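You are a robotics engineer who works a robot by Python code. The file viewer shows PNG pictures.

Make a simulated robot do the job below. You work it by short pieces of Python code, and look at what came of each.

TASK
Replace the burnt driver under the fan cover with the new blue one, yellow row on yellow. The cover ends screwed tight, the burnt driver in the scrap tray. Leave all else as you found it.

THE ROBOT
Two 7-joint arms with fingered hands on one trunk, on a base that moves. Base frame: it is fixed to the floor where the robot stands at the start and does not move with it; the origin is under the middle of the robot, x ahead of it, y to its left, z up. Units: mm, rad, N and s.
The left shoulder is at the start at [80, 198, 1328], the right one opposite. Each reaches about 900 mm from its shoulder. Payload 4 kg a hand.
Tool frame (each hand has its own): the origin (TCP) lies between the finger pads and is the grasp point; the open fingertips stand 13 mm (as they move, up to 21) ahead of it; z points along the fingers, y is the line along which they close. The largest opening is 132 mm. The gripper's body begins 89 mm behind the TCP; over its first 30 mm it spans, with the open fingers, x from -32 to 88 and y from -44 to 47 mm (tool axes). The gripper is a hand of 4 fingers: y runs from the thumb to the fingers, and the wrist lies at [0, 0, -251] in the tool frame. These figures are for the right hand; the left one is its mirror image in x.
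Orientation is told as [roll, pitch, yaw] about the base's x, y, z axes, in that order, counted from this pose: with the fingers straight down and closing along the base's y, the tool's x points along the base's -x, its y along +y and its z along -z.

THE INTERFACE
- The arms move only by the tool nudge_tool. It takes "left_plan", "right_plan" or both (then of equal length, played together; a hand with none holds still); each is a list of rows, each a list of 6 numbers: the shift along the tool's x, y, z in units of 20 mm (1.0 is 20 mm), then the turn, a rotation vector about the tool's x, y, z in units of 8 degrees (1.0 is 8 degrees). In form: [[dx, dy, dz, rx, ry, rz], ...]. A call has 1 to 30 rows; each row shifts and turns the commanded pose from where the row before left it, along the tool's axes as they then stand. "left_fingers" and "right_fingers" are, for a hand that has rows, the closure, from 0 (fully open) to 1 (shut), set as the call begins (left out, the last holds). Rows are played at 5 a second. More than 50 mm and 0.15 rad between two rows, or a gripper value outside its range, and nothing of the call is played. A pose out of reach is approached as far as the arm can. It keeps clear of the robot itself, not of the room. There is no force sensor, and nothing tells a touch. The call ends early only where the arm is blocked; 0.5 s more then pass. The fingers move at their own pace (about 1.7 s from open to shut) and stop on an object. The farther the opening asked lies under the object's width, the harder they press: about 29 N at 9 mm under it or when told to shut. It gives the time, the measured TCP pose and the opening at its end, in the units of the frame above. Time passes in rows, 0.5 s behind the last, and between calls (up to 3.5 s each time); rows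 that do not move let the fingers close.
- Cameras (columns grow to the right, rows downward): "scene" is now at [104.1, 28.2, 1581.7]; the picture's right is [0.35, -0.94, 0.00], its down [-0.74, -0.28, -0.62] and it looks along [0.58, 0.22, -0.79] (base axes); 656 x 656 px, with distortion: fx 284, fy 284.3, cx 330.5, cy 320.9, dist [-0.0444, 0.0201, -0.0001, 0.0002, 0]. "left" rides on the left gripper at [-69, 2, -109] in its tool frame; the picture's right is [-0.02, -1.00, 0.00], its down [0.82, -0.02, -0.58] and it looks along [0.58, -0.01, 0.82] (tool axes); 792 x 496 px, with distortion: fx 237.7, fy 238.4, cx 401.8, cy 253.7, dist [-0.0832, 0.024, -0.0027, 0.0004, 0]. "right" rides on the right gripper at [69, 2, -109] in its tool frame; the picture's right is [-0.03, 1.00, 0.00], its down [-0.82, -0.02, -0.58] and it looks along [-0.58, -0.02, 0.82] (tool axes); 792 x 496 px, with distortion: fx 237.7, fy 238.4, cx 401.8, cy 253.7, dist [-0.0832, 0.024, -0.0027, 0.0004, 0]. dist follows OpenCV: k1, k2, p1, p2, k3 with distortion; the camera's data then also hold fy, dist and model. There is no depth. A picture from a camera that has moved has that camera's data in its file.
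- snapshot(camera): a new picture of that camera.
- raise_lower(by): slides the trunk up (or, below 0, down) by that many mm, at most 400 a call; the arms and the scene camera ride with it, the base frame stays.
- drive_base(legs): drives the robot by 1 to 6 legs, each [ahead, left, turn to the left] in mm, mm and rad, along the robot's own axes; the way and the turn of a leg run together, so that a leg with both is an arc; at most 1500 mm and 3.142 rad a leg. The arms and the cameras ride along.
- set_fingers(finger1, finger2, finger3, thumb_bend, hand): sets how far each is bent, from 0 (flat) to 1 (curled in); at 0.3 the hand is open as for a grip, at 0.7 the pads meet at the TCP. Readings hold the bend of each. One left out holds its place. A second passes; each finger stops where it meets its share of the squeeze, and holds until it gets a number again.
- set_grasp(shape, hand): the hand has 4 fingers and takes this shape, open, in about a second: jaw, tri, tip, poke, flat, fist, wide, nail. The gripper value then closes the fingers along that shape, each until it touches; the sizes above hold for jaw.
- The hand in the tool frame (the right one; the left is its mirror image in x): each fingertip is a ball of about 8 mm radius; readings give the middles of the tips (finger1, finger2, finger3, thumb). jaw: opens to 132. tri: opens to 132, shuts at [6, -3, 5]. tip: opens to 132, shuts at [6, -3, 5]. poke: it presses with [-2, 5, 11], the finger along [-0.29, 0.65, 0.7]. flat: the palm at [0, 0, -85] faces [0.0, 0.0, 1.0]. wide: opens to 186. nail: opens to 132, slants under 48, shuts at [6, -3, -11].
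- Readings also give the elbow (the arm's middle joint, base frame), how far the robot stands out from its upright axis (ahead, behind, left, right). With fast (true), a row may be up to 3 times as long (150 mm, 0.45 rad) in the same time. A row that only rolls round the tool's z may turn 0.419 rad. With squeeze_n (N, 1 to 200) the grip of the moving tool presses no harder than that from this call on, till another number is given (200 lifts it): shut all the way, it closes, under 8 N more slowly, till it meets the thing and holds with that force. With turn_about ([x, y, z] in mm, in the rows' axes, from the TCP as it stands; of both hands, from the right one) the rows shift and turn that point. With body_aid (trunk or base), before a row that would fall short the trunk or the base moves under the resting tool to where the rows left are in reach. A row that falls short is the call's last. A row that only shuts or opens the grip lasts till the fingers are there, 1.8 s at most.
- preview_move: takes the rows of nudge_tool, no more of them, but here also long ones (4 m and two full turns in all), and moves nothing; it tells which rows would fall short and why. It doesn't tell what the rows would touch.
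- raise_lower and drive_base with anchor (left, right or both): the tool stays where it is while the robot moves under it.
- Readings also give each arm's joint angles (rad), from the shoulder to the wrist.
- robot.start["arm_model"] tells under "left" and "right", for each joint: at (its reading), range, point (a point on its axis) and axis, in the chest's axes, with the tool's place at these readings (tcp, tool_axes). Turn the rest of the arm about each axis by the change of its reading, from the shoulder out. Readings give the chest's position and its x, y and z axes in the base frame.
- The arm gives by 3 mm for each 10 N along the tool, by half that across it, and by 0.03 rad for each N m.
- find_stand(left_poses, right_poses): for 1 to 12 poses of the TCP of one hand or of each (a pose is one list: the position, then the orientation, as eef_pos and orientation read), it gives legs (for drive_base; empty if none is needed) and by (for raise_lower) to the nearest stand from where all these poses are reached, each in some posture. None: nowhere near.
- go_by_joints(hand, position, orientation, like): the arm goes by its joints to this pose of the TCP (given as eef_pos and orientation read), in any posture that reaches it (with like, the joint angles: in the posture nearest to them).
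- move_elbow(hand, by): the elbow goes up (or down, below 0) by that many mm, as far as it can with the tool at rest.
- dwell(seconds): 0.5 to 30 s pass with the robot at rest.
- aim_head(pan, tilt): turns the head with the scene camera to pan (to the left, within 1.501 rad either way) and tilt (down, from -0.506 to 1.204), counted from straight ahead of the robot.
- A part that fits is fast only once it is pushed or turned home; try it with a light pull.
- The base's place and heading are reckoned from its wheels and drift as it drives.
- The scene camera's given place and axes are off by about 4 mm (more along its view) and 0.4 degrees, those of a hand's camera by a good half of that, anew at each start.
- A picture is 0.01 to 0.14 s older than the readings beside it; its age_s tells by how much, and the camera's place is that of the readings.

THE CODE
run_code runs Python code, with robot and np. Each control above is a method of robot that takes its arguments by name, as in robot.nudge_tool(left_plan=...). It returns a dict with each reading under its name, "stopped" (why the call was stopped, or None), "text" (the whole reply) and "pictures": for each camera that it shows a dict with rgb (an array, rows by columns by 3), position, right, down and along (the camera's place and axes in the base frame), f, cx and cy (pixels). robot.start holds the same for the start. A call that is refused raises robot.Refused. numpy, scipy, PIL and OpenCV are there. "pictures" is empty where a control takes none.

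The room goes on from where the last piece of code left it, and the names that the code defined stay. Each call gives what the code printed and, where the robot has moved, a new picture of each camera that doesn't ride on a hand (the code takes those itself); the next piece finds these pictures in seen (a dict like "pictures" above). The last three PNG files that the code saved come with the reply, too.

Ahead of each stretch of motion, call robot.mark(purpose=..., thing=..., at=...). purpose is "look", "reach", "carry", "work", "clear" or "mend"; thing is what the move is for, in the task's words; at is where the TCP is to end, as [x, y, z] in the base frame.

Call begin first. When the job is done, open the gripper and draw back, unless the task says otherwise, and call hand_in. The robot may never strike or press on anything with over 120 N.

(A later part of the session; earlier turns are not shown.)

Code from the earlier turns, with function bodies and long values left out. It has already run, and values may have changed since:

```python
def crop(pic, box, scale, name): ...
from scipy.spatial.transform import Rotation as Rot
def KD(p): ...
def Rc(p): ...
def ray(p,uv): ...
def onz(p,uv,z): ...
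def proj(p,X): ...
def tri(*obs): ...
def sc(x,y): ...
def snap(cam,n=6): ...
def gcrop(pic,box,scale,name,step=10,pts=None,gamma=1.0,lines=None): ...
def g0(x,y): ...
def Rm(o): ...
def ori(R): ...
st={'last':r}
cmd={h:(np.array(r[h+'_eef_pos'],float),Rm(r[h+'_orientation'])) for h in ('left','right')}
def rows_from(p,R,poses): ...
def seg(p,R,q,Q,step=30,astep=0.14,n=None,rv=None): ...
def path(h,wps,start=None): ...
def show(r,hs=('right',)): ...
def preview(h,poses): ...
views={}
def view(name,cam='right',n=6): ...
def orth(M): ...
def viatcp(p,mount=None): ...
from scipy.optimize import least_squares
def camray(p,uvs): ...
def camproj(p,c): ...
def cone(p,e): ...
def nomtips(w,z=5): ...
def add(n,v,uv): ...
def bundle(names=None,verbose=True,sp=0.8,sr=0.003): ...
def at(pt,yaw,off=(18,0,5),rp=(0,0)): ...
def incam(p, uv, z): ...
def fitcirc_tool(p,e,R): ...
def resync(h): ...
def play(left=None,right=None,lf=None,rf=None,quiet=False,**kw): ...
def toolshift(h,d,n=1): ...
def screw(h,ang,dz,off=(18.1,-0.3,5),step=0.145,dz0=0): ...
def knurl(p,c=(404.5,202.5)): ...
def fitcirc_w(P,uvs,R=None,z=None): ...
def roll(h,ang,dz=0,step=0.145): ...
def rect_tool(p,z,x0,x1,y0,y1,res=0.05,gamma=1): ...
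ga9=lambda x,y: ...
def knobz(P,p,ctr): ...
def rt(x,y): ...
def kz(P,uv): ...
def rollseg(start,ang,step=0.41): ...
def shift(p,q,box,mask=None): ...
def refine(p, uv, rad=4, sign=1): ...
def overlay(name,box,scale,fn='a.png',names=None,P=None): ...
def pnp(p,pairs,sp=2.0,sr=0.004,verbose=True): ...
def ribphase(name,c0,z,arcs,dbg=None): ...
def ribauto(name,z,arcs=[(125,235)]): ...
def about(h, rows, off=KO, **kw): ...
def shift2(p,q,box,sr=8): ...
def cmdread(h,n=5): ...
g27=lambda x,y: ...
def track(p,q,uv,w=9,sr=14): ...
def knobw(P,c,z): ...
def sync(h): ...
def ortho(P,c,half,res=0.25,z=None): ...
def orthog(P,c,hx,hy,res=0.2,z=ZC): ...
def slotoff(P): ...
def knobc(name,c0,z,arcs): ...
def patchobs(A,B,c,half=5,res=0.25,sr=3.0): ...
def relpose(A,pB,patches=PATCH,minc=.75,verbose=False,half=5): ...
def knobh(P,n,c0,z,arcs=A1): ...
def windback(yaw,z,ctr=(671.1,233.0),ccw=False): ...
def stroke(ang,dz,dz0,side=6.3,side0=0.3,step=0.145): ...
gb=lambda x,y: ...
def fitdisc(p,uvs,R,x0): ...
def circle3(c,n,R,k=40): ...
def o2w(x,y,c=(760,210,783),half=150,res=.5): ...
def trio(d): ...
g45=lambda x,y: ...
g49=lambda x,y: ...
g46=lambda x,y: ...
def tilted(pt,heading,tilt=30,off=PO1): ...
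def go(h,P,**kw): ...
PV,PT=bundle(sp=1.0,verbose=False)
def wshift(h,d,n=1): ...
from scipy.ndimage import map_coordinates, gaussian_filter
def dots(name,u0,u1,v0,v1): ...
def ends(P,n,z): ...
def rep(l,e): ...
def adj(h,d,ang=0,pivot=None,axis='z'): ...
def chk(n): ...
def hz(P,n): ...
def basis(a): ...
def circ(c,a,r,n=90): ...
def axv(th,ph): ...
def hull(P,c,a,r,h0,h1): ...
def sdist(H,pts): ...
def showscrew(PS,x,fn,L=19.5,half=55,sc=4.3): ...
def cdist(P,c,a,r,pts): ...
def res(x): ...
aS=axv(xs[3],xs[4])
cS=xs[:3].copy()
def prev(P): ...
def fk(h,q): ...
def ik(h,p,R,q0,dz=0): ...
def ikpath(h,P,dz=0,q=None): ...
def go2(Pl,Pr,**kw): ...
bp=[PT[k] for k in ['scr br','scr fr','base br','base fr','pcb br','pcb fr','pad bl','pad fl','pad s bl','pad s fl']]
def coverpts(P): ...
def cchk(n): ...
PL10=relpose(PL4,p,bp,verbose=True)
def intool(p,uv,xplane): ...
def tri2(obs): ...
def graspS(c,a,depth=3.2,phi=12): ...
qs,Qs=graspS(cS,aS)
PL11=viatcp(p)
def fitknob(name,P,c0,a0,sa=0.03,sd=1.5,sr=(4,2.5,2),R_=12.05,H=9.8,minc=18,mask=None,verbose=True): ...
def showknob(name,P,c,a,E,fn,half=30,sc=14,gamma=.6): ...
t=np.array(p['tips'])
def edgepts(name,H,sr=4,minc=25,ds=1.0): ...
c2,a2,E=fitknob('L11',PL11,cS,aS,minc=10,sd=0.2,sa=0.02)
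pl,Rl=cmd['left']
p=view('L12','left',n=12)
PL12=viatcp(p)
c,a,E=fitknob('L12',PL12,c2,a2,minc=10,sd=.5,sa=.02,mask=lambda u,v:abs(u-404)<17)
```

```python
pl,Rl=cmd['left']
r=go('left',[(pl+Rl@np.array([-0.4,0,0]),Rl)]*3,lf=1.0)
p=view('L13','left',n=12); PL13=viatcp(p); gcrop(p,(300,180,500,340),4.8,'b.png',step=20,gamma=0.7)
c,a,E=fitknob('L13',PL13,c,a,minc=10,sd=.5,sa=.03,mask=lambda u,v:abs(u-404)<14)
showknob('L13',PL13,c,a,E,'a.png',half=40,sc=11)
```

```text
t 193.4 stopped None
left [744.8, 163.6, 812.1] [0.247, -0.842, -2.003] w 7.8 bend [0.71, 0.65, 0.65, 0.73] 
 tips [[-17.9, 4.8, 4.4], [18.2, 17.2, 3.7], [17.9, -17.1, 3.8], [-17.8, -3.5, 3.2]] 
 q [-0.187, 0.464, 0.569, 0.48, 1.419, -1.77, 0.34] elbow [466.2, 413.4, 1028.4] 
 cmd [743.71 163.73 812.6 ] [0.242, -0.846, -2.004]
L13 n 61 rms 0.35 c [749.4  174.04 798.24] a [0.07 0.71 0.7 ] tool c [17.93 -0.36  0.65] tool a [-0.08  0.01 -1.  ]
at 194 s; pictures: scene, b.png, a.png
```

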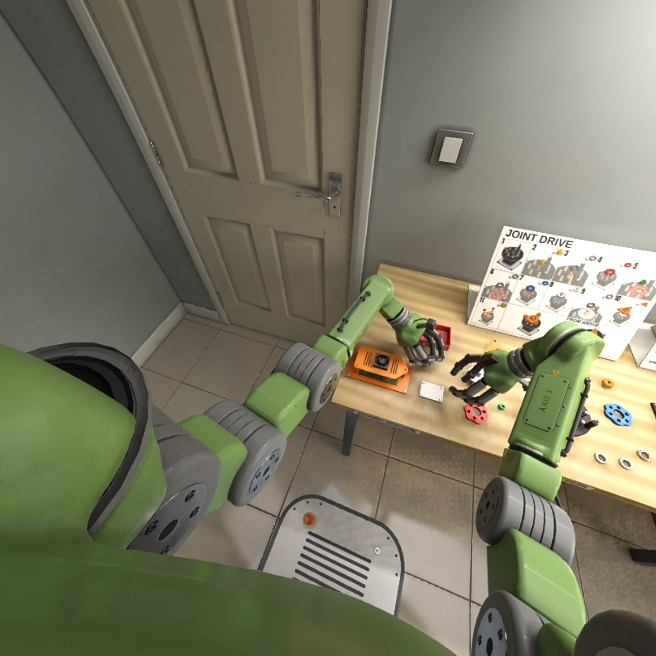

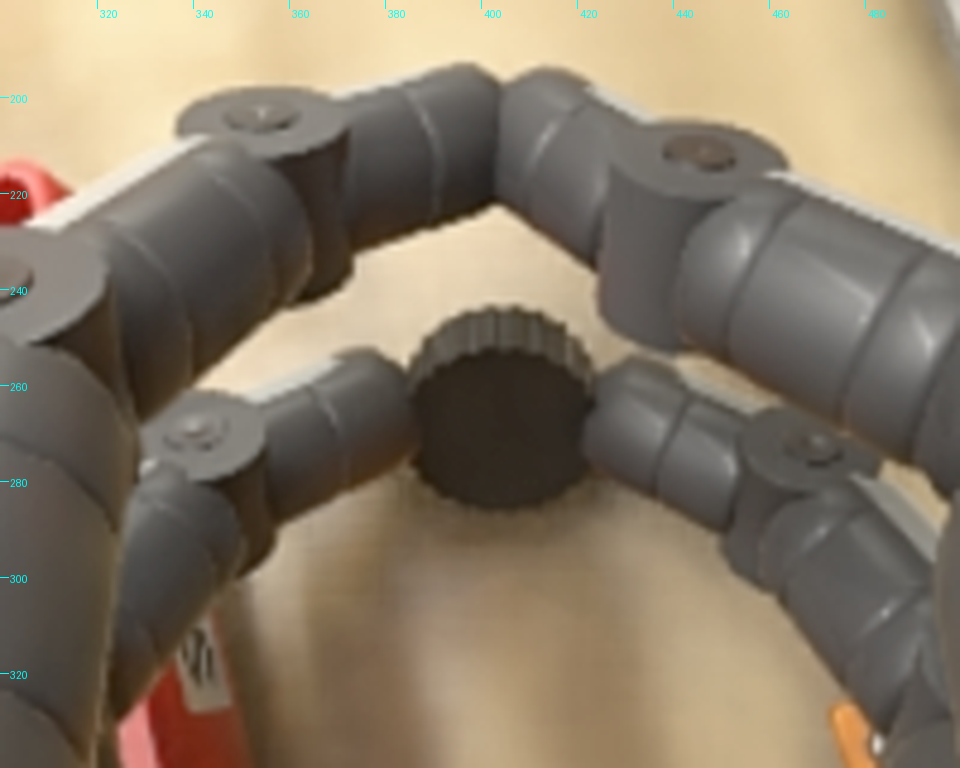

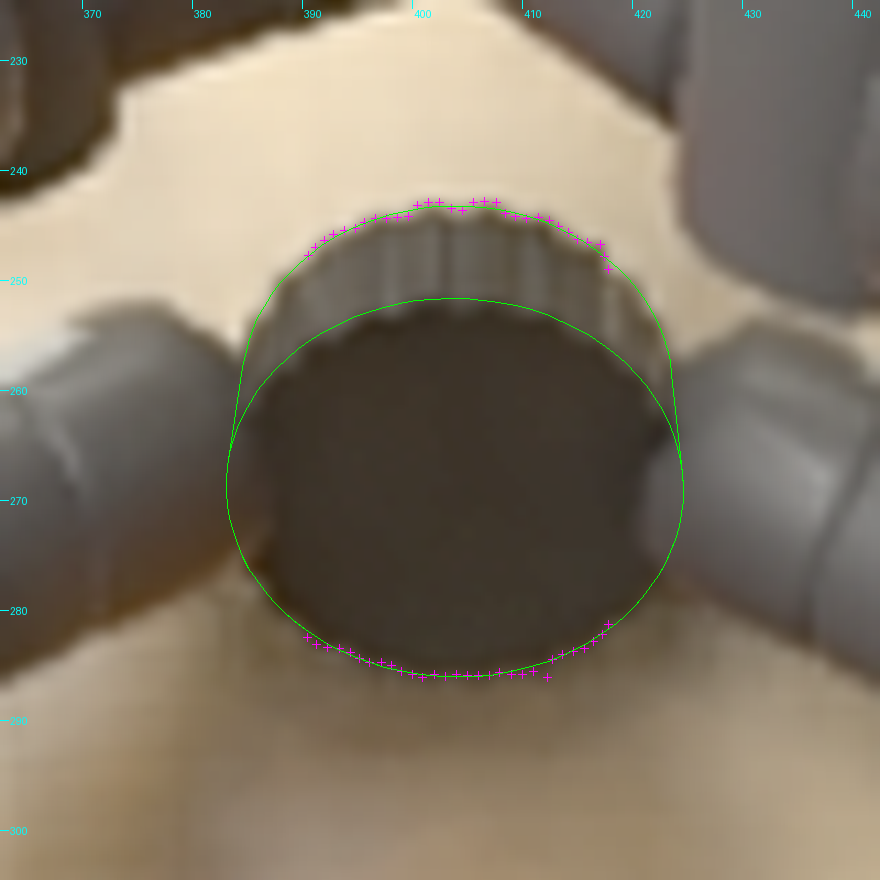

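```python
HOLE=np.array([670.8,233.45,821.3]); TIP=np.array([18.5,-0.4,22.0])
pl,Rl=cmd['left']
qh,Qh=at(HOLE+[0,0,10],0.0,off=TIP)
robot.mark(purpose="carry",thing="cover screw",at=[float(qh[0]),float(qh[1]),840.0])
P0=path('left',[(pl+np.array([-1,2,7]),Rl,dict(n=1)),(pl+np.array([-4,7,24]),Rl,dict(n=1))])
P1=seg(*P0[-1],qh,Qh,astep=0.145); n=len(P1)
P1=[(p_+np.array([0,0,16*np.sin(np.pi*((i+1)/n)**.8)]),R_) for i,(p_,R_) in enumerate(P1)]
P=P0+P1
for p_,R_ in P: print(np.round(p_+R_@TIP),np.round(p_+R_@[-18,0,5]))
print(preview('left',P))
```

```text
[746. 160. 792.] [737. 151. 830.]
[743. 165. 809.] [734. 156. 847.]
[738. 171. 815.] [733. 160. 853.]
[733. 177. 820.] [732. 163. 858.]
[728. 183. 824.] [731. 168. 861.]
[723. 189. 827.] [730. 172. 863.]
[718. 195. 830.] [729. 177. 864.]
[713. 200. 832.] [727. 182. 865.]
[707. 205. 833.] [726. 188. 864.]
[702. 210. 834.] [724. 194. 863.]
[696. 214. 834.] [722. 200. 861.]
[691. 219. 834.] [720. 206. 859.]
[686. 223. 833.] [717. 213. 856.]
[681. 227. 833.] [714. 220. 854.]
[676. 230. 832.] [711. 227. 851.]
[671. 233. 831.] [707. 234. 848.]
every row is in reach
left fingertips at the last pose, as now bent (base frame): [[708.0, 239.0, 849.0], [672.0, 251.0, 849.0], [672.0, 217.0, 849.0], [708.0, 230.0, 850.0]]
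at 194 s; pictures: scene
```

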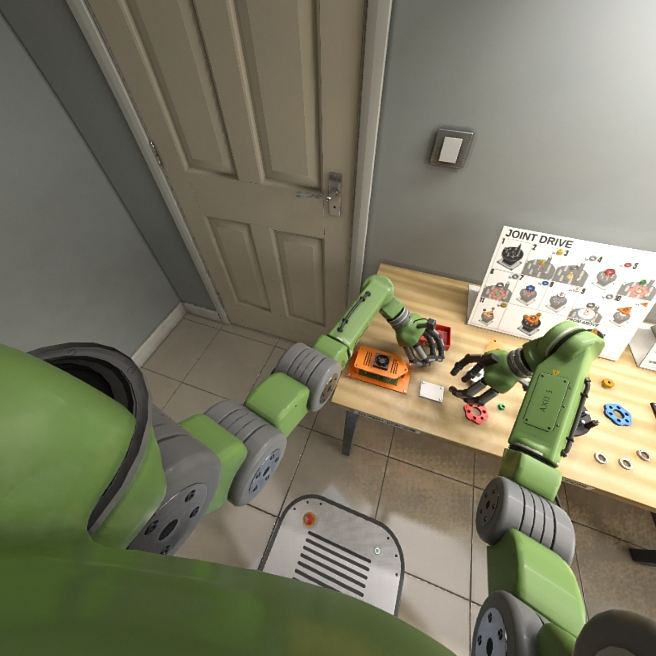

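```python
r=go('left',P)
p=view('L14','left',n=12); gcrop(p,(300,170,520,380),4.4,'b.png',step=20,gamma=0.7)
p=view('R80',n=24); gcrop(p,(365,275,435,335),14,'a.png',step=5,gamma=0.8)
print(st['last']['left joints allow a turn about the tool\'s z of'])
```

```text
t 199.6 stopped None
left [688.9, 234.7, 852.0] [0.004, -0.004, 0.0] w 7.8 bend [0.71, 0.65, 0.65, 0.73] 
 tips [[-17.9, 4.8, 4.4], [18.6, 16.2, 4.6], [17.9, -17.1, 3.8], [-17.8, -3.5, 3.2]] 
 q [-0.452, 0.164, 1.302, 0.288, 0.757, -2.178, 2.787] elbow [410.1, 371.1, 1086.0] 
 cmd [689.3  233.85 853.3 ] [0.0, 0.0, 0.0]
[6.283, -0.175]
at 202 s; pictures: scene, b.png, a.png
```

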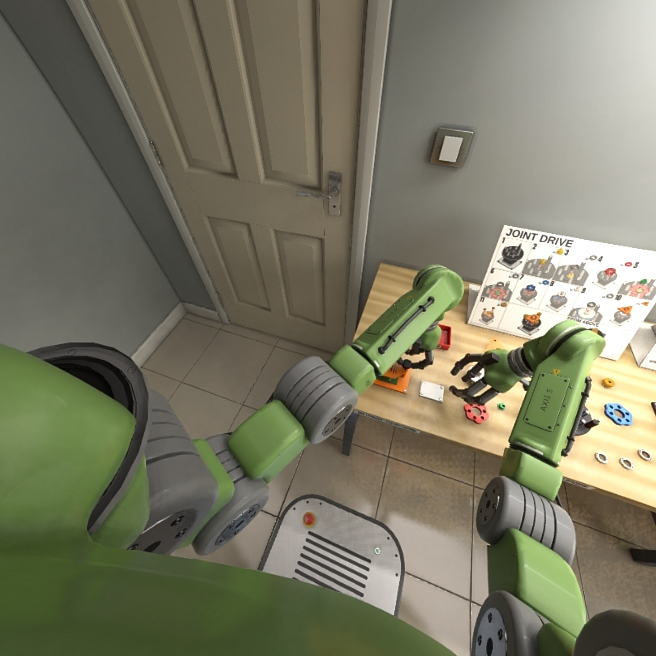

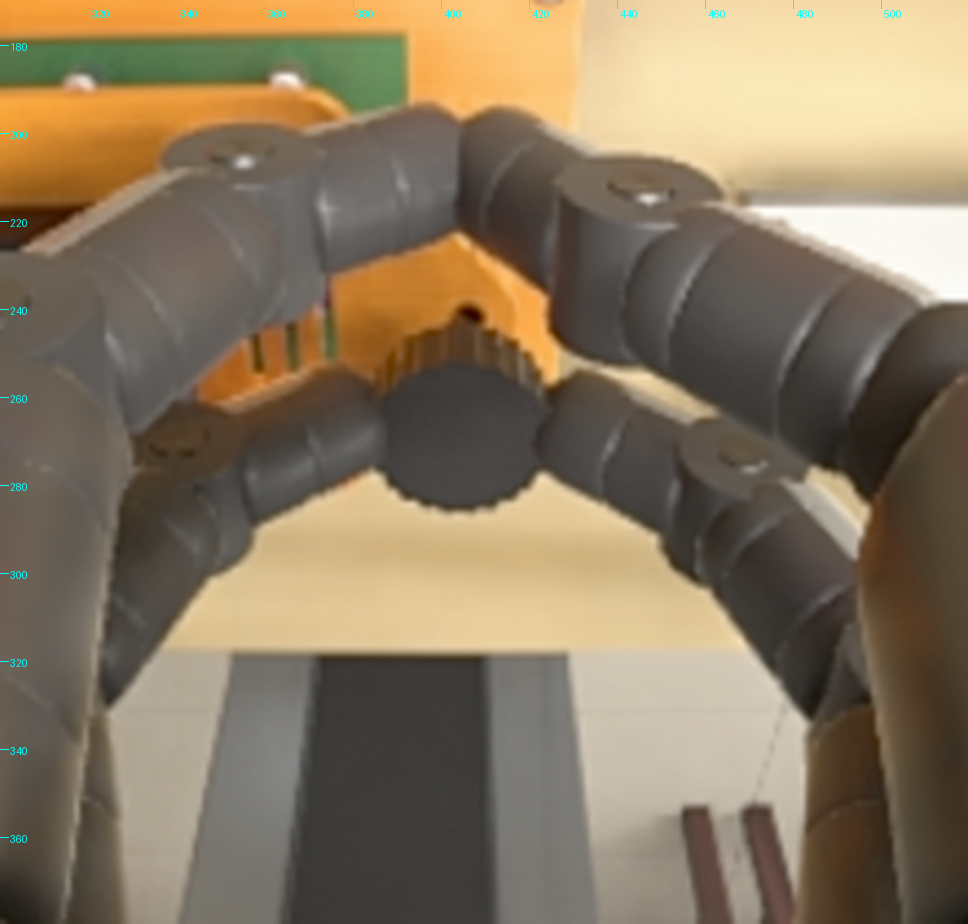

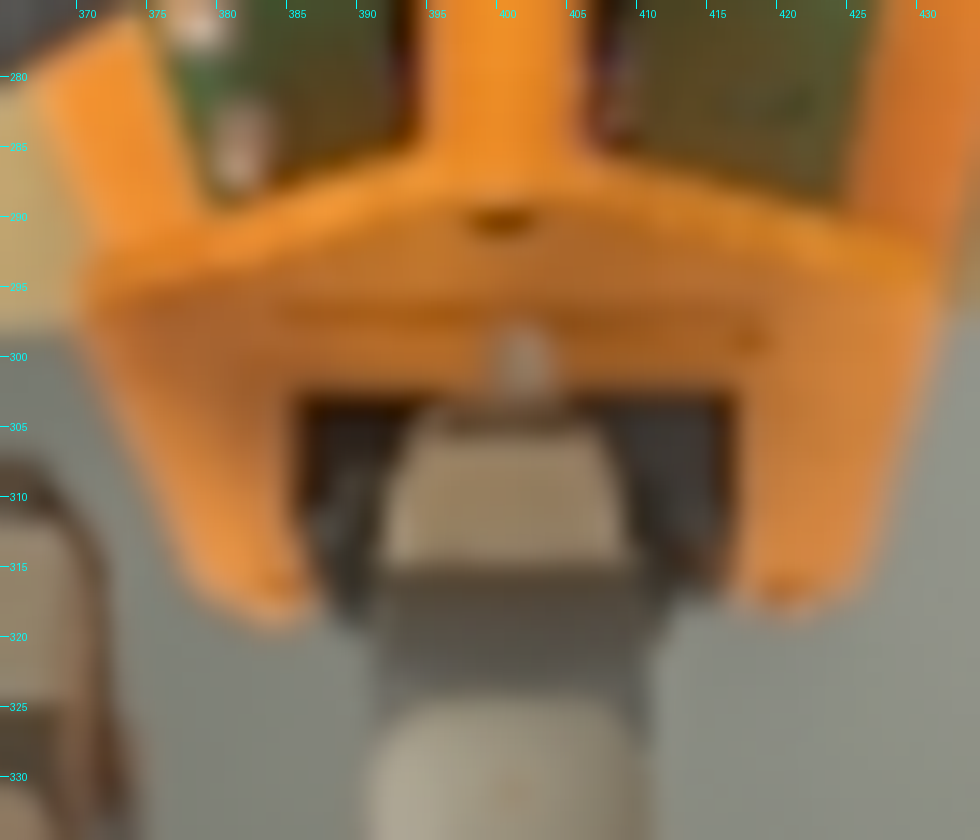

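```python
p=views['L14']
gcrop(p,(100,100,560,330),2.1,'b.png',step=40,gamma=0.8)
cvp=[onz(PL10,uv,821.3) for uv in [(373.5,148),(447.5,151),(374.5,169),(444.5,171.5),(369.5,280),(437,282.5),(377,253),(433,255)]]
fanp=[onz(PL10,uv,830.6) for uv in [(377,193),(440.5,195.5),(378,246),(434,248),(407,221),(387,222.5)]]
print(np.round(fanp,1))
FIXL=bp+cvp+fanp+[PT['pad s br'],PT['pad br']]
PL14=relpose(PL10,p,FIXL,verbose=True)
print('hole px',proj(PL14,HOLE))
c,a,E=fitknob('L14',PL14,PL14['tcp']+PL14['R']@np.array([17.9,-.4,.65]),PL14['R']@np.array([-.08,.01,-1]),minc=6,sd=.5,sa=.03,mask=lambda u,v:abs(u-404)<17 and not(abs(u-406)<5 and v<250))
u=proj(PL14,c)[0]; H=hull(PL14,c,a,12.05,0,9.8); Hh=proj(PL14,circ(HOLE,np.array([0,0,1.]),2.75))
gcrop(p,(374,230,434,292),14,'a.png',step=10,gamma=.6,lines=[np.r_[H,H[:1]],np.r_[Hh,Hh[:1]]],pts=E)
PR80=viatcp(views['R80']); print('R80 hole px',proj(PR80,HOLE),'tip px',proj(PR80,c-21.4*a))
```

```text
[[688.8 279.9 830.6]
 [650.2 278.9 830.6]
 [688.  318.4 830.6]
 [648.8 317.3 830.6]
 [669.2 297.6 830.6]
 [682.2 299.6 830.6]]
pnp tcp [689.22 234.66 852.78] [0.003, -0.0029, -0.0036] corr [ 0.32 -0.04  0.78] res [0.18 0.48 0.28]
hole px [[405.31 242.12]]
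L14 n 68 rms 0.37 c [671.36 234.28 852.08] a [0.07 0.01 1.  ] tool c [17.86 -0.45  0.65] tool a [-0.07  0.01 -1.  ]
R80 hole px [[401.44 290.  ]] tip px [[402.35 298.8 ]]
at 202 s; pictures: b.png, a.png
```

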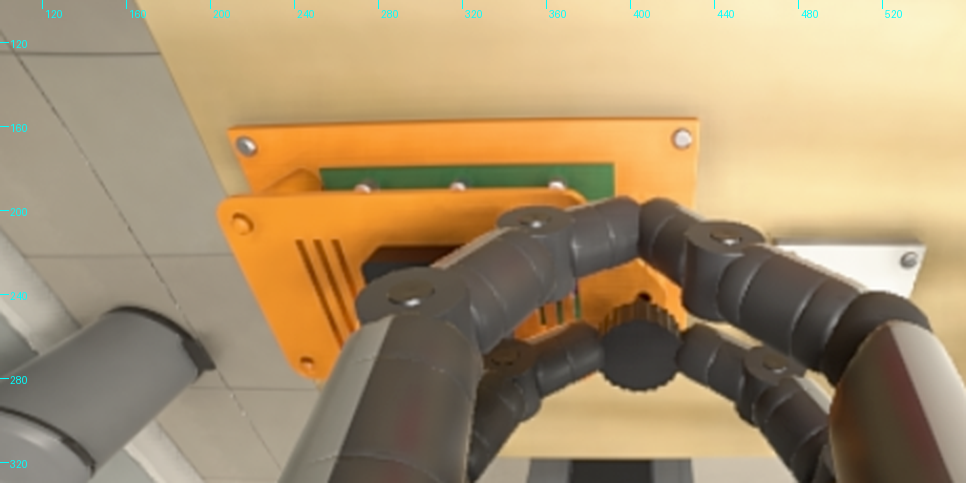

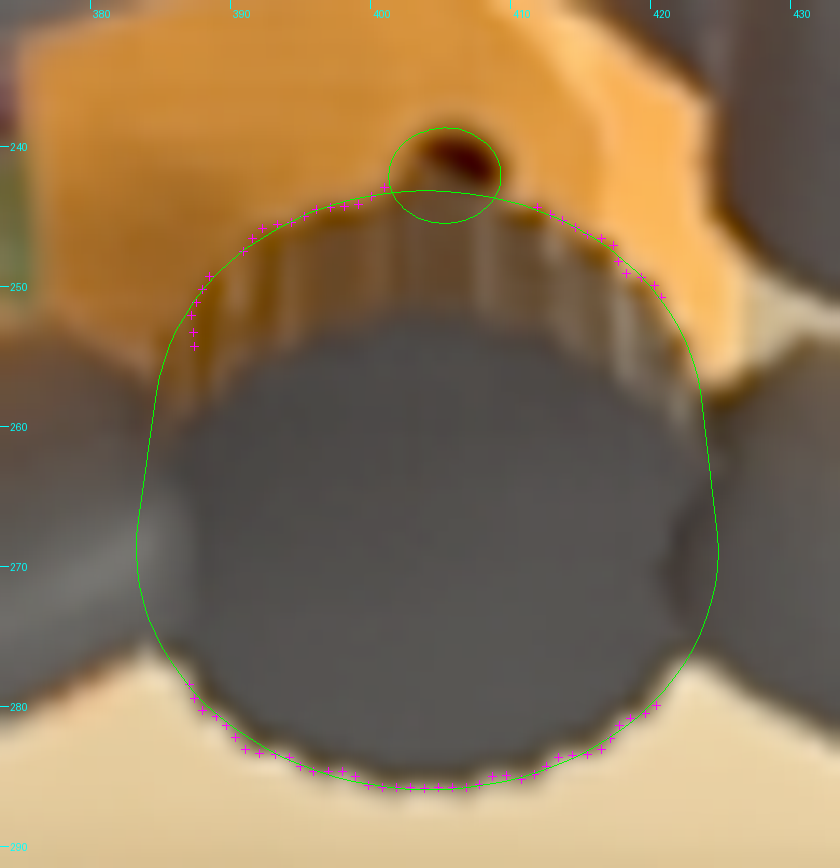

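```python
pl,Rl=cmd['left']
Ct=np.array([17.86,-0.45,0.65]); At=np.array([-0.085,0.01,-1]); At/=np.linalg.norm(At); TIP=Ct-21.4*At
aw=PL14['R']@At; rv=np.cross(aw,[0,0,1.]); M=Rot.from_rotvec(rv).as_matrix(); print(aw,rv)
tip=pl+Rl@TIP; tip2=tip+np.array([1.35,-0.75,-6.6]); Q=M@Rl; q=tip2-Q@TIP
r=go('left',path('left',[(q,Q,dict(n=3))]))
def schk(nl,nr):
    p=view(nl,'left',n=12); P=relpose(PL14,p,FIX14,verbose=True)
    c,a,E=fitknob(nl,P,P['tcp']+P['R']@Ct,P['R']@At,minc=6,sd=.5,sa=.03,mask=lambda u,v:abs(u-404)<17)
    print('tip',np.round(c-21.4*(P['R']@At),2),'axis',np.round(P['R']@At,3))
    H=hull(P,c,a,12.05,0,9.8); Hh=proj(P,circ(HOLE,np.array([0,0,1.]),2.75))
    gcrop(p,(364,220,444,300),9,'b.png',step=10,gamma=.6,lines=[np.r_[H,H[:1]],np.r_[Hh,Hh[:1]]])
    p=view(nr,n=24); gcrop(p,(375,278,425,322),18,'a.png',step=5,gamma=0.8)
    return P
FIX14=[PT[k] for k in ['scr br','scr bl','base br','pcb br','pcb bl','pad s br','pad br','pinB','pinF','pad bl']]+[onz(PL14,uv,z) for uv,z in [((276,190),793.5),((318,189),793.5),((365,188),793.5),((210,161),785),((243,215),821.3),((260,214),821.3),((273,225),830.6),((358,248),821.3),((366,248),821.3)]]
PL15=schk('L15','R81')
```

```text
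[0.08 0.01 1.  ] [ 0.01 -0.08  0.  ]
t 204.8 stopped None
left [689.3, 233.0, 849.0] [0.005, -0.083, 0.001] w 7.1 bend [0.71, 0.65, 0.65, 0.73] 
 tips [[-17.9, 4.8, 4.4], [18.6, 16.9, 4.3], [17.9, -17.1, 3.8], [-17.8, -3.5, 3.2]] 
 q [-0.473, 0.066, 1.337, 0.375, 0.679, -2.11, 2.766] elbow [394.8, 371.5, 1074.0] 
 cmd [688.79 232.95 848.24] [0.007, -0.082, -0.0]
pnp tcp [689.37 233.32 847.98] [0.0062, -0.0802, 0.003] corr [ 0.07  0.32 -1.02] res [0.01 0.13 0.25 0.2  0.15 0.06 0.26 0.24 0.22 0.99 0.06 0.08 0.06 0.18]
L15 n 78 rms 0.49 c [671.69 232.82 845.83] a [0. 0. 1.] tool c [17.79 -0.44  0.73] tool a [-0.08  0.01 -1.  ]
tip [671.59 232.74 824.43] axis [0.01 0.   1.  ]
at 208 s; pictures: scene, b.png, a.png
```

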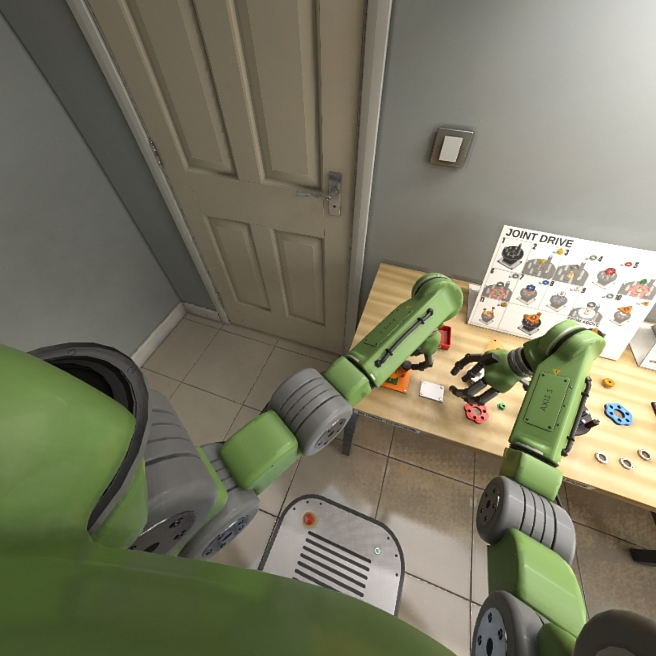

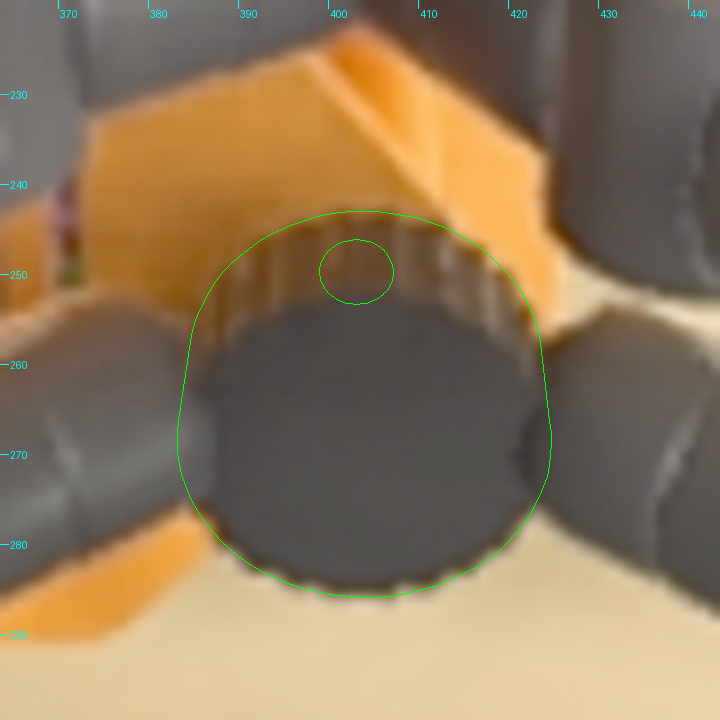

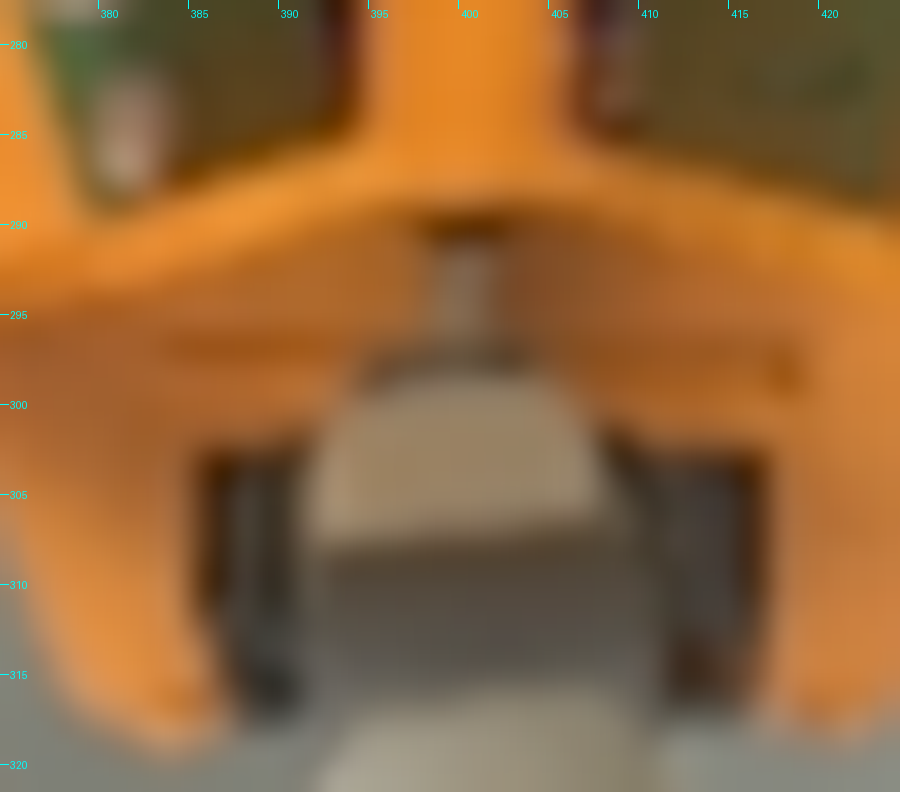

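```python
pl,Rl=cmd['left']
r=go('left',path('left',[(pl+np.array([-0.35,0.5,-0.8]),Rl,dict(n=1)),(pl+np.array([-0.35,0.5,-5]),Rl,dict(n=2))]))
PL16=schk('L16','R82')
```

```text
t 211.3 stopped None
left [688.9, 233.1, 843.5] [0.007, -0.082, 0.002] w 7.4 bend [0.71, 0.65, 0.65, 0.73] 
 tips [[-17.9, 4.8, 4.4], [18.3, 16.3, 4.2], [17.9, -17.1, 3.8], [-17.8, -3.5, 3.2]] 
 q [-0.475, 0.063, 1.325, 0.379, 0.668, -2.093, 2.759] elbow [395.4, 371.8, 1071.3] 
 cmd [688.44 233.45 843.24] [0.007, -0.082, -0.0]
pnp tcp [688.73 233.17 842.09] [0.006, -0.0799, 0.0028] corr [-0.17  0.07 -1.41] res [0.18 0.15 0.35 0.09 0.13 0.13 0.13 0.21 0.17 0.79 0.64 0.1  0.12 0.08 0.17]
L16 n 77 rms 0.34 c [671.16 232.74 840.13] a [0.02 0.   1.  ] tool c [17.68 -0.38  0.54] tool a [-0.1   0.01 -0.99]
tip [671.05 232.66 818.73] axis [0.01 0.   1.  ]
at 215 s; pictures: scene, b.png, a.png
```

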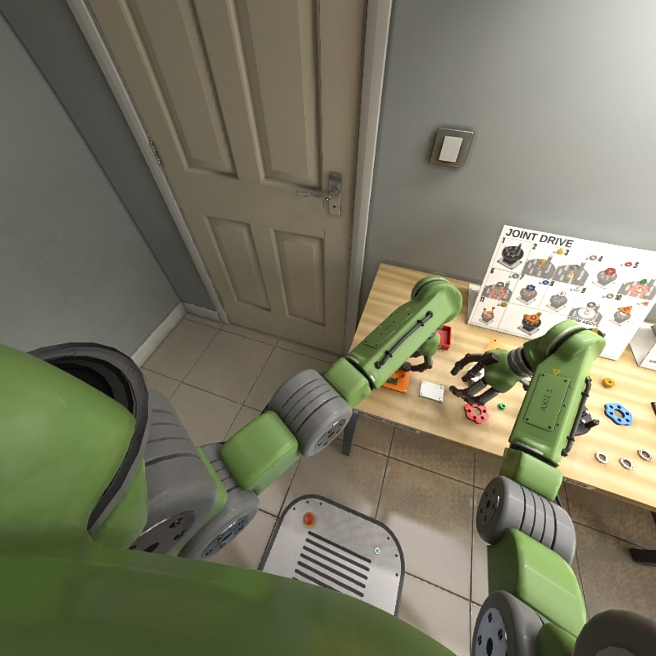

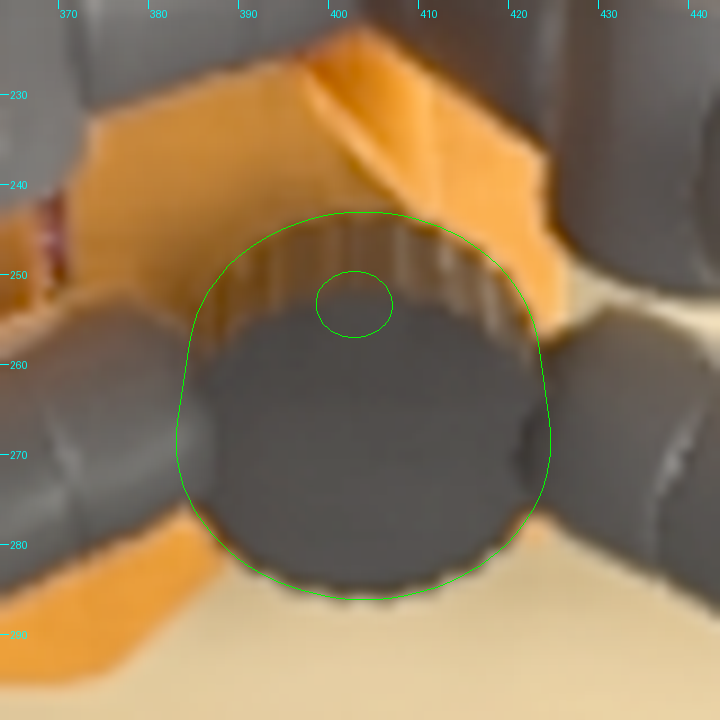

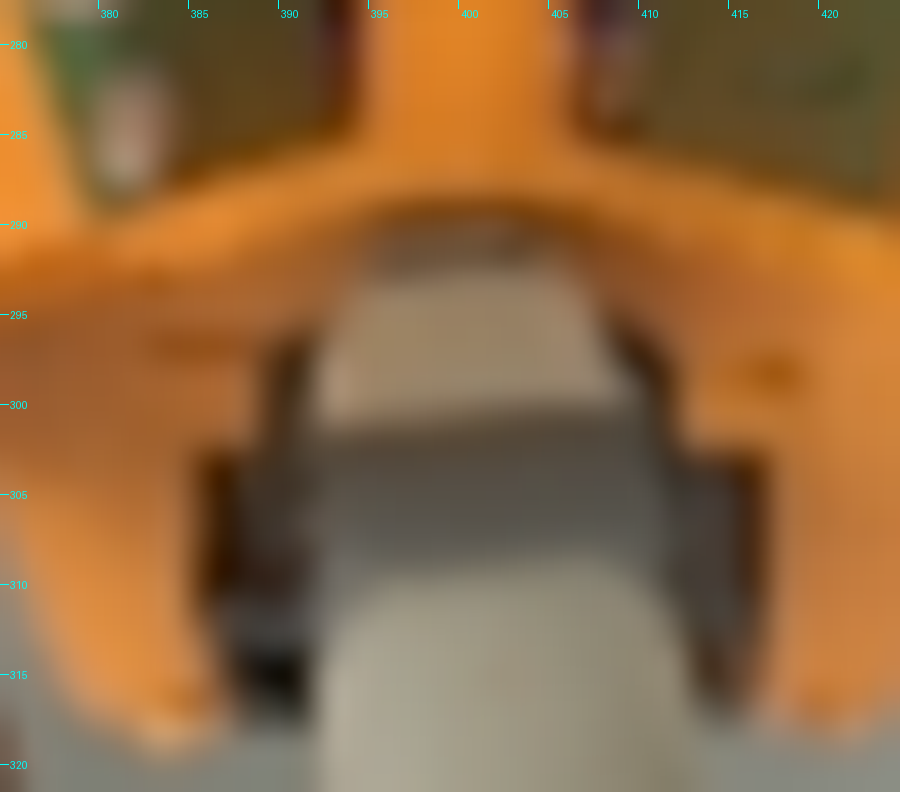

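```python
pl,Rl=cmd['left']
r=go('left',path('left',[(pl+np.array([-0.1,0.5,-3.0]),Rl,dict(n=2))]))
PL17=schk('L17','R83')
```

```text
t 217.6 stopped None
left [688.9, 233.3, 843.2] [0.006, -0.081, 0.003] w 7.4 bend [0.71, 0.66, 0.65, 0.73] 
 tips [[-17.9, 4.8, 4.4], [18.3, 16.3, 4.2], [17.9, -17.1, 3.8], [-17.8, -3.5, 3.2]] 
 q [-0.473, 0.063, 1.323, 0.379, 0.668, -2.091, 2.756] elbow [396.9, 374.0, 1071.9] 
 cmd [688.34 233.95 840.24] [0.007, -0.082, -0.0]
pnp tcp [688.89 233.46 841.72] [0.0042, -0.0784, 0.0036] corr [-0.01  0.16 -1.48] res [0.13 0.08 0.35 0.32 0.21 0.11 0.14 0.08 0.09 0.78 0.78 0.08 0.37 0.23 0.17]
L17 n 76 rms 0.41 c [671.18 232.91 840.02] a [0.03 0.01 1.  ] tool c [17.79 -0.49  0.31] tool a [-0.11  0.02 -0.99]
tip [671.04 232.78 818.62] axis [0.01 0.01 1.  ]
at 221 s; pictures: scene, b.png, a.png
```

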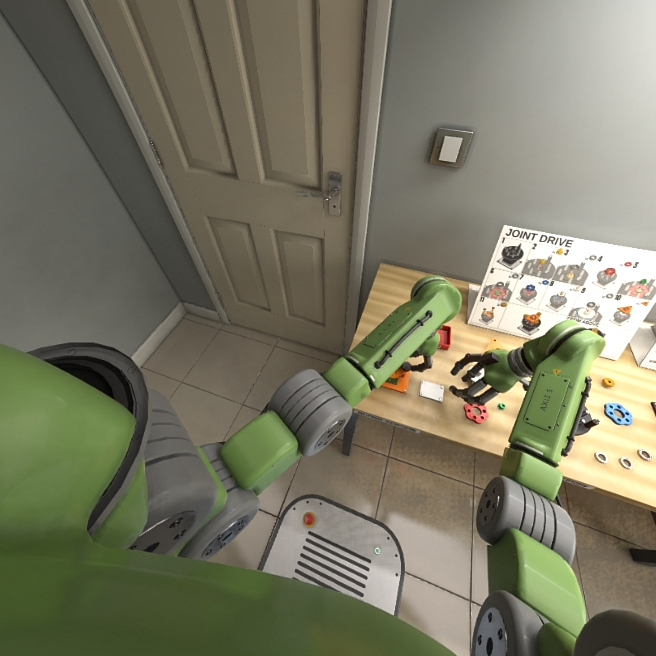

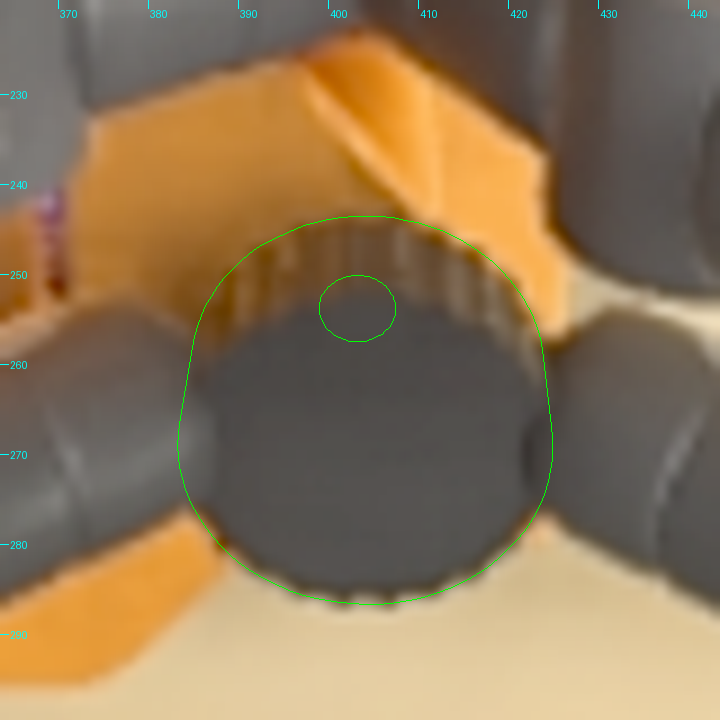

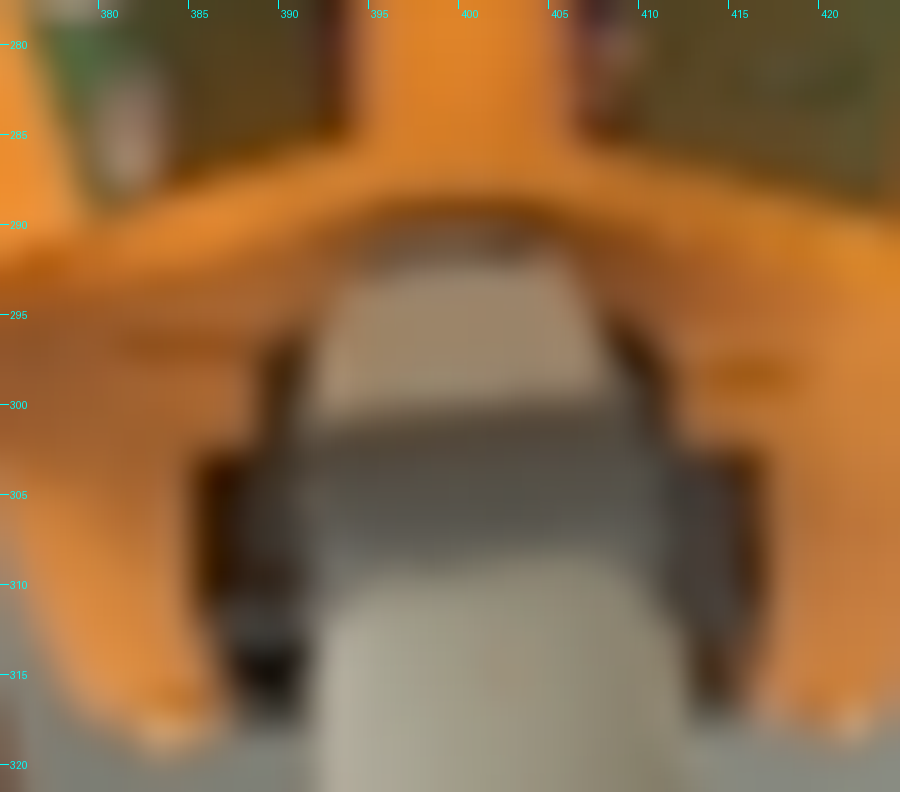

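```python
def turn(h,ang,off,dz=0,dz0=0,n=None,step=0.19,dxy=(0,0)):
    p,R=cmd[h]; off=np.array(off,float); c=p+R@off; n=n or int(np.ceil(abs(ang)/step)); out=[]
    for i in range(1,n+1):
        Q=Rot.from_rotvec([0,0,ang*i/n]).as_matrix()@R; k=min(1,i/3)
        out.append((c+[dxy[0]*k,dxy[1]*k,dz*i/n+dz0*k]-Q@off,Q))
    return out
def prevf(h,P):
    rows=[[float(v) for v in row] for row in rows_from(*cmd[h],P)]
    return robot.preview_move(**{h+'_plan':rows})['text']
Cp=Ct-4*At
P=turn('left',-5.65,Cp,dz=-0.3,dz0=0.8,n=30,dxy=(-0.1,0.2))
print(np.round(cmd['left'][0]+cmd['left'][1]@Cp,2),prevf('left',P))
q,e=ikpath('left',P); print(q,e)
```

```text
[670.58 233.49 834.13] every row is in reach
left fingertips at the last pose, as now bent (base frame): [[696.0, 260.0, 837.0], [661.0, 247.0, 834.0], [680.0, 221.0, 834.0], [702.0, 252.0, 838.0]]
[-0.47  0.43  0.27  1.36  1.09 -2.73 -2.47] 0.002462709780400084
at 223 s; pictures: scene
```

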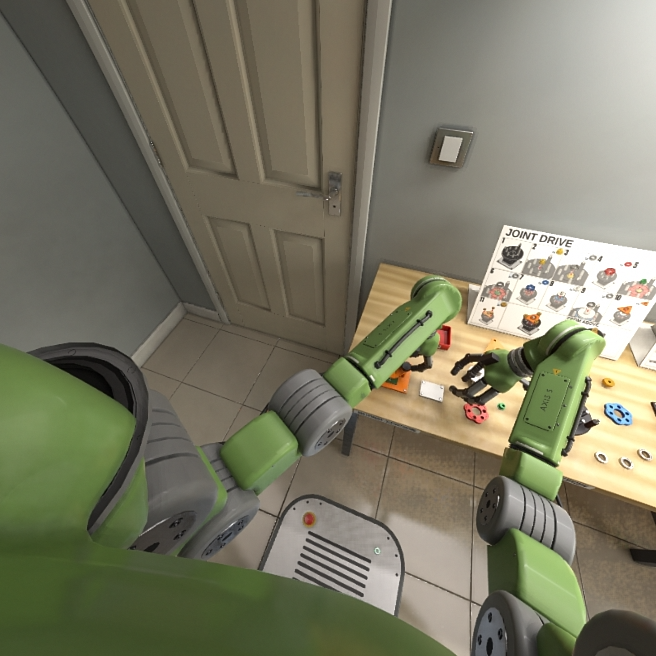

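```python
robot.mark(purpose="work",thing="cover screw",at=[float(v) for v in P[-1][0]])
r=play(left=P,fast=True)
p=view('L18','left',n=12); gcrop(p,(100,60,600,360),2,'c.png',step=40,gamma=0.8)
PL18=schk('L18','R84')
```

```text
t 229.6 stopped None
left [684.2, 243.3, 841.5] [0.009, -0.084, 0.634] w 7.4 bend [0.71, 0.66, 0.65, 0.73] 
 tips [[-17.9, 4.8, 4.4], [18.3, 16.3, 4.2], [17.9, -17.1, 3.8], [-17.8, -3.5, 3.2]] 
 q [-0.476, 0.283, 0.607, 1.134, 1.012, -2.642, -2.536] elbow [410.3, 364.3, 989.8] 
 cmd [684.53 244.57 840.74] [0.007, -0.082, 0.633]
pnp tcp [685.08 244.1  841.82] [0.0049, -0.0857, 0.6362] corr [0.88 0.8  0.32] res [0.29 0.23 0.35 0.59 0.33 0.83 0.04 0.36]
L18 n 73 rms 0.54 c [671.02 233.44 839.46] a [0.02 0.15 0.99] tool c [17.78 -0.22  0.84] tool a [-0.18  0.11 -0.98]
tip [671.1  233.37 818.06] axis [-0.  0.  1.]
at 234 s; pictures: scene, c.png, b.png, a.png
```

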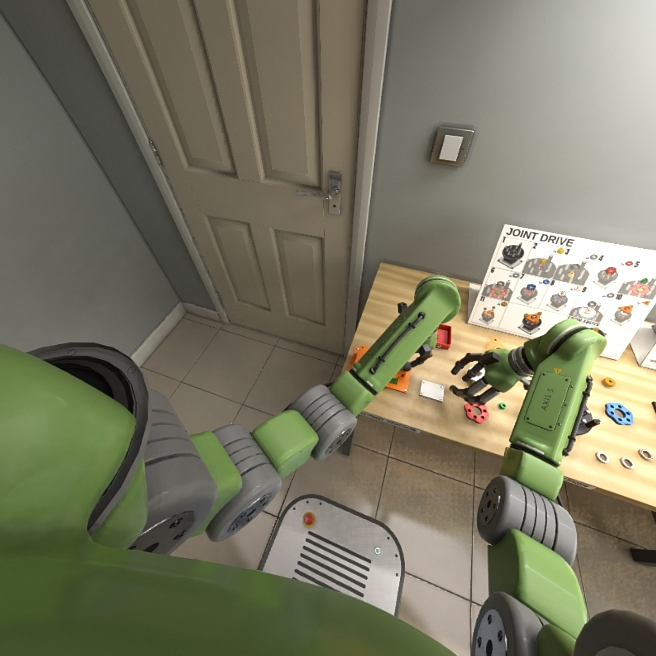

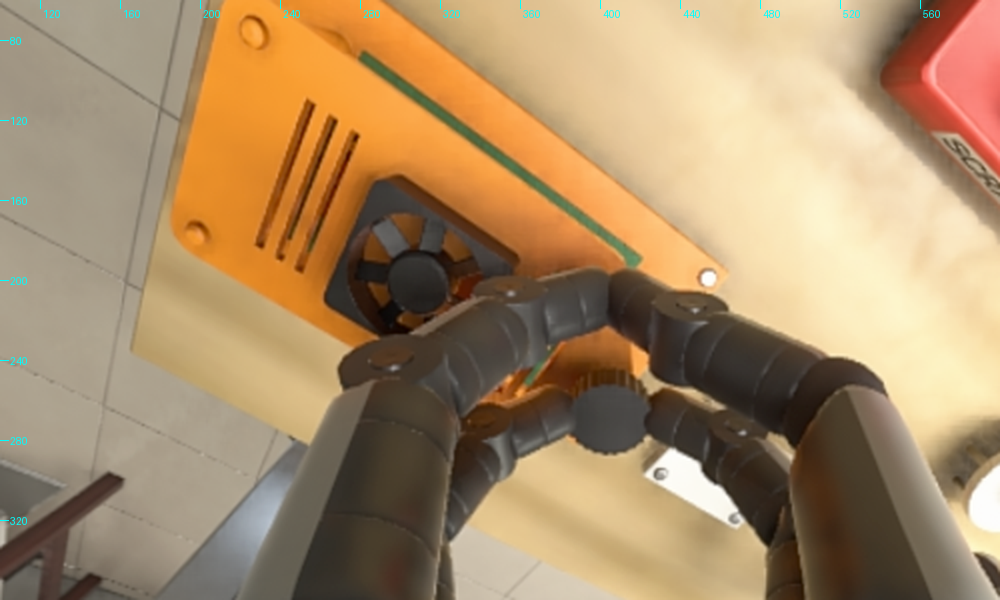

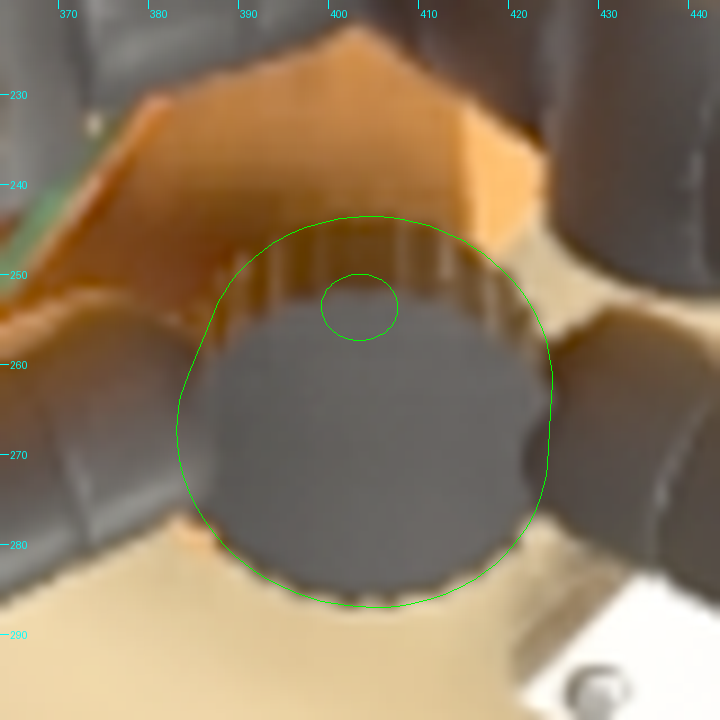

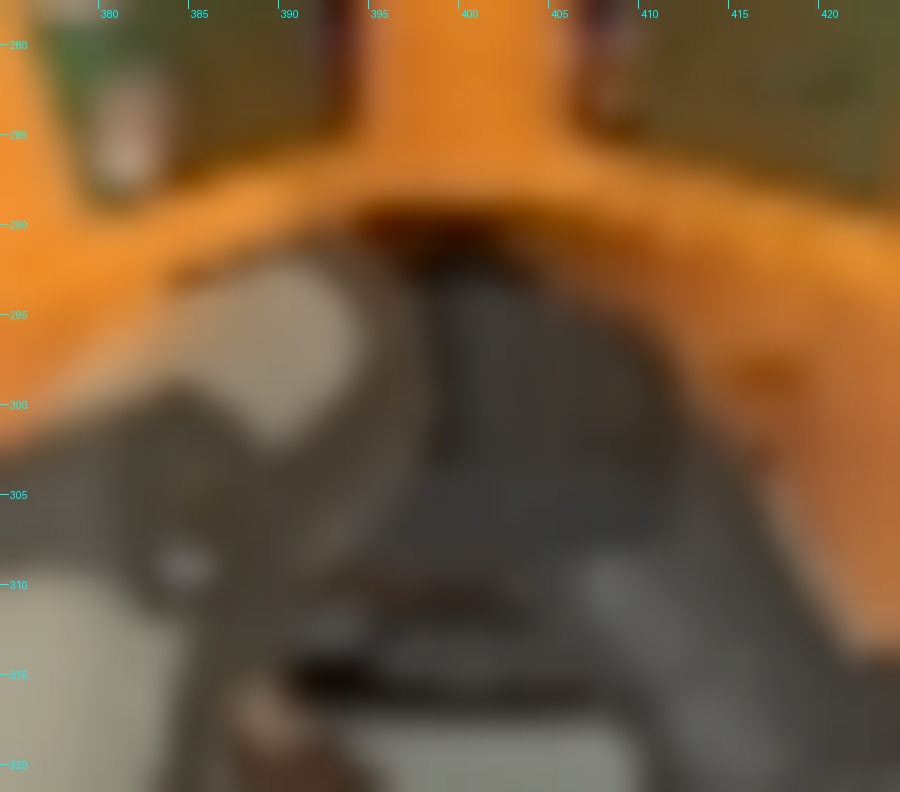

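```python
pl,Rl=cmd['left']
r=go('left',path('left',[(pl+np.array([0,0,4.0]),Rl,dict(n=2))]))
p=view('L19','left',n=12)
FIX18=[onz(PL18,uv,z) for uv,z in [((226,76),822),((198,176),822),((308,201),830.6),((454,198),786.7),((418,190),787.5),((254,111),821.3),((230,182),821.3),((249,194),821.3),((277,126),821.3),((296,148),830.6),((430,296),789),((467,319),789),((280,88),787.5)]]
PL19=relpose(PL18,p,FIX18,verbose=True)
print(shift2(views['L18'],p,(392,276,416,292),3))
gcrop(p,(364,220,444,300),9,'b.png',step=10,gamma=.6)
p=view('R85',n=24); gcrop(p,(375,278,425,322),18,'a.png',step=5,gamma=0.8)
```

```text
t 236.8 stopped None
left [685.1, 244.3, 842.2] [0.01, -0.082, 0.636] w 7.3 bend [0.71, 0.66, 0.65, 0.73] 
 tips [[-17.9, 4.8, 4.4], [18.3, 16.3, 4.2], [17.9, -17.1, 3.8], [-17.8, -3.5, 3.2]] 
 q [-0.476, 0.279, 0.616, 1.131, 1.019, -2.651, -2.527] elbow [408.5, 366.1, 992.2] 
 cmd [684.53 244.57 844.74] [0.007, -0.082, 0.633]
pnp tcp [685.37 244.06 842.74] [0.01, -0.0849, 0.6359] corr [ 0.27 -0.24  0.54] res [0.19 0.16 0.1  0.1  0.05 0.12 0.08 0.24 0.06 0.1  0.17 0.04 0.27]
[ 0.02 -0.86]
at 239 s; pictures: scene, b.png, a.png
```

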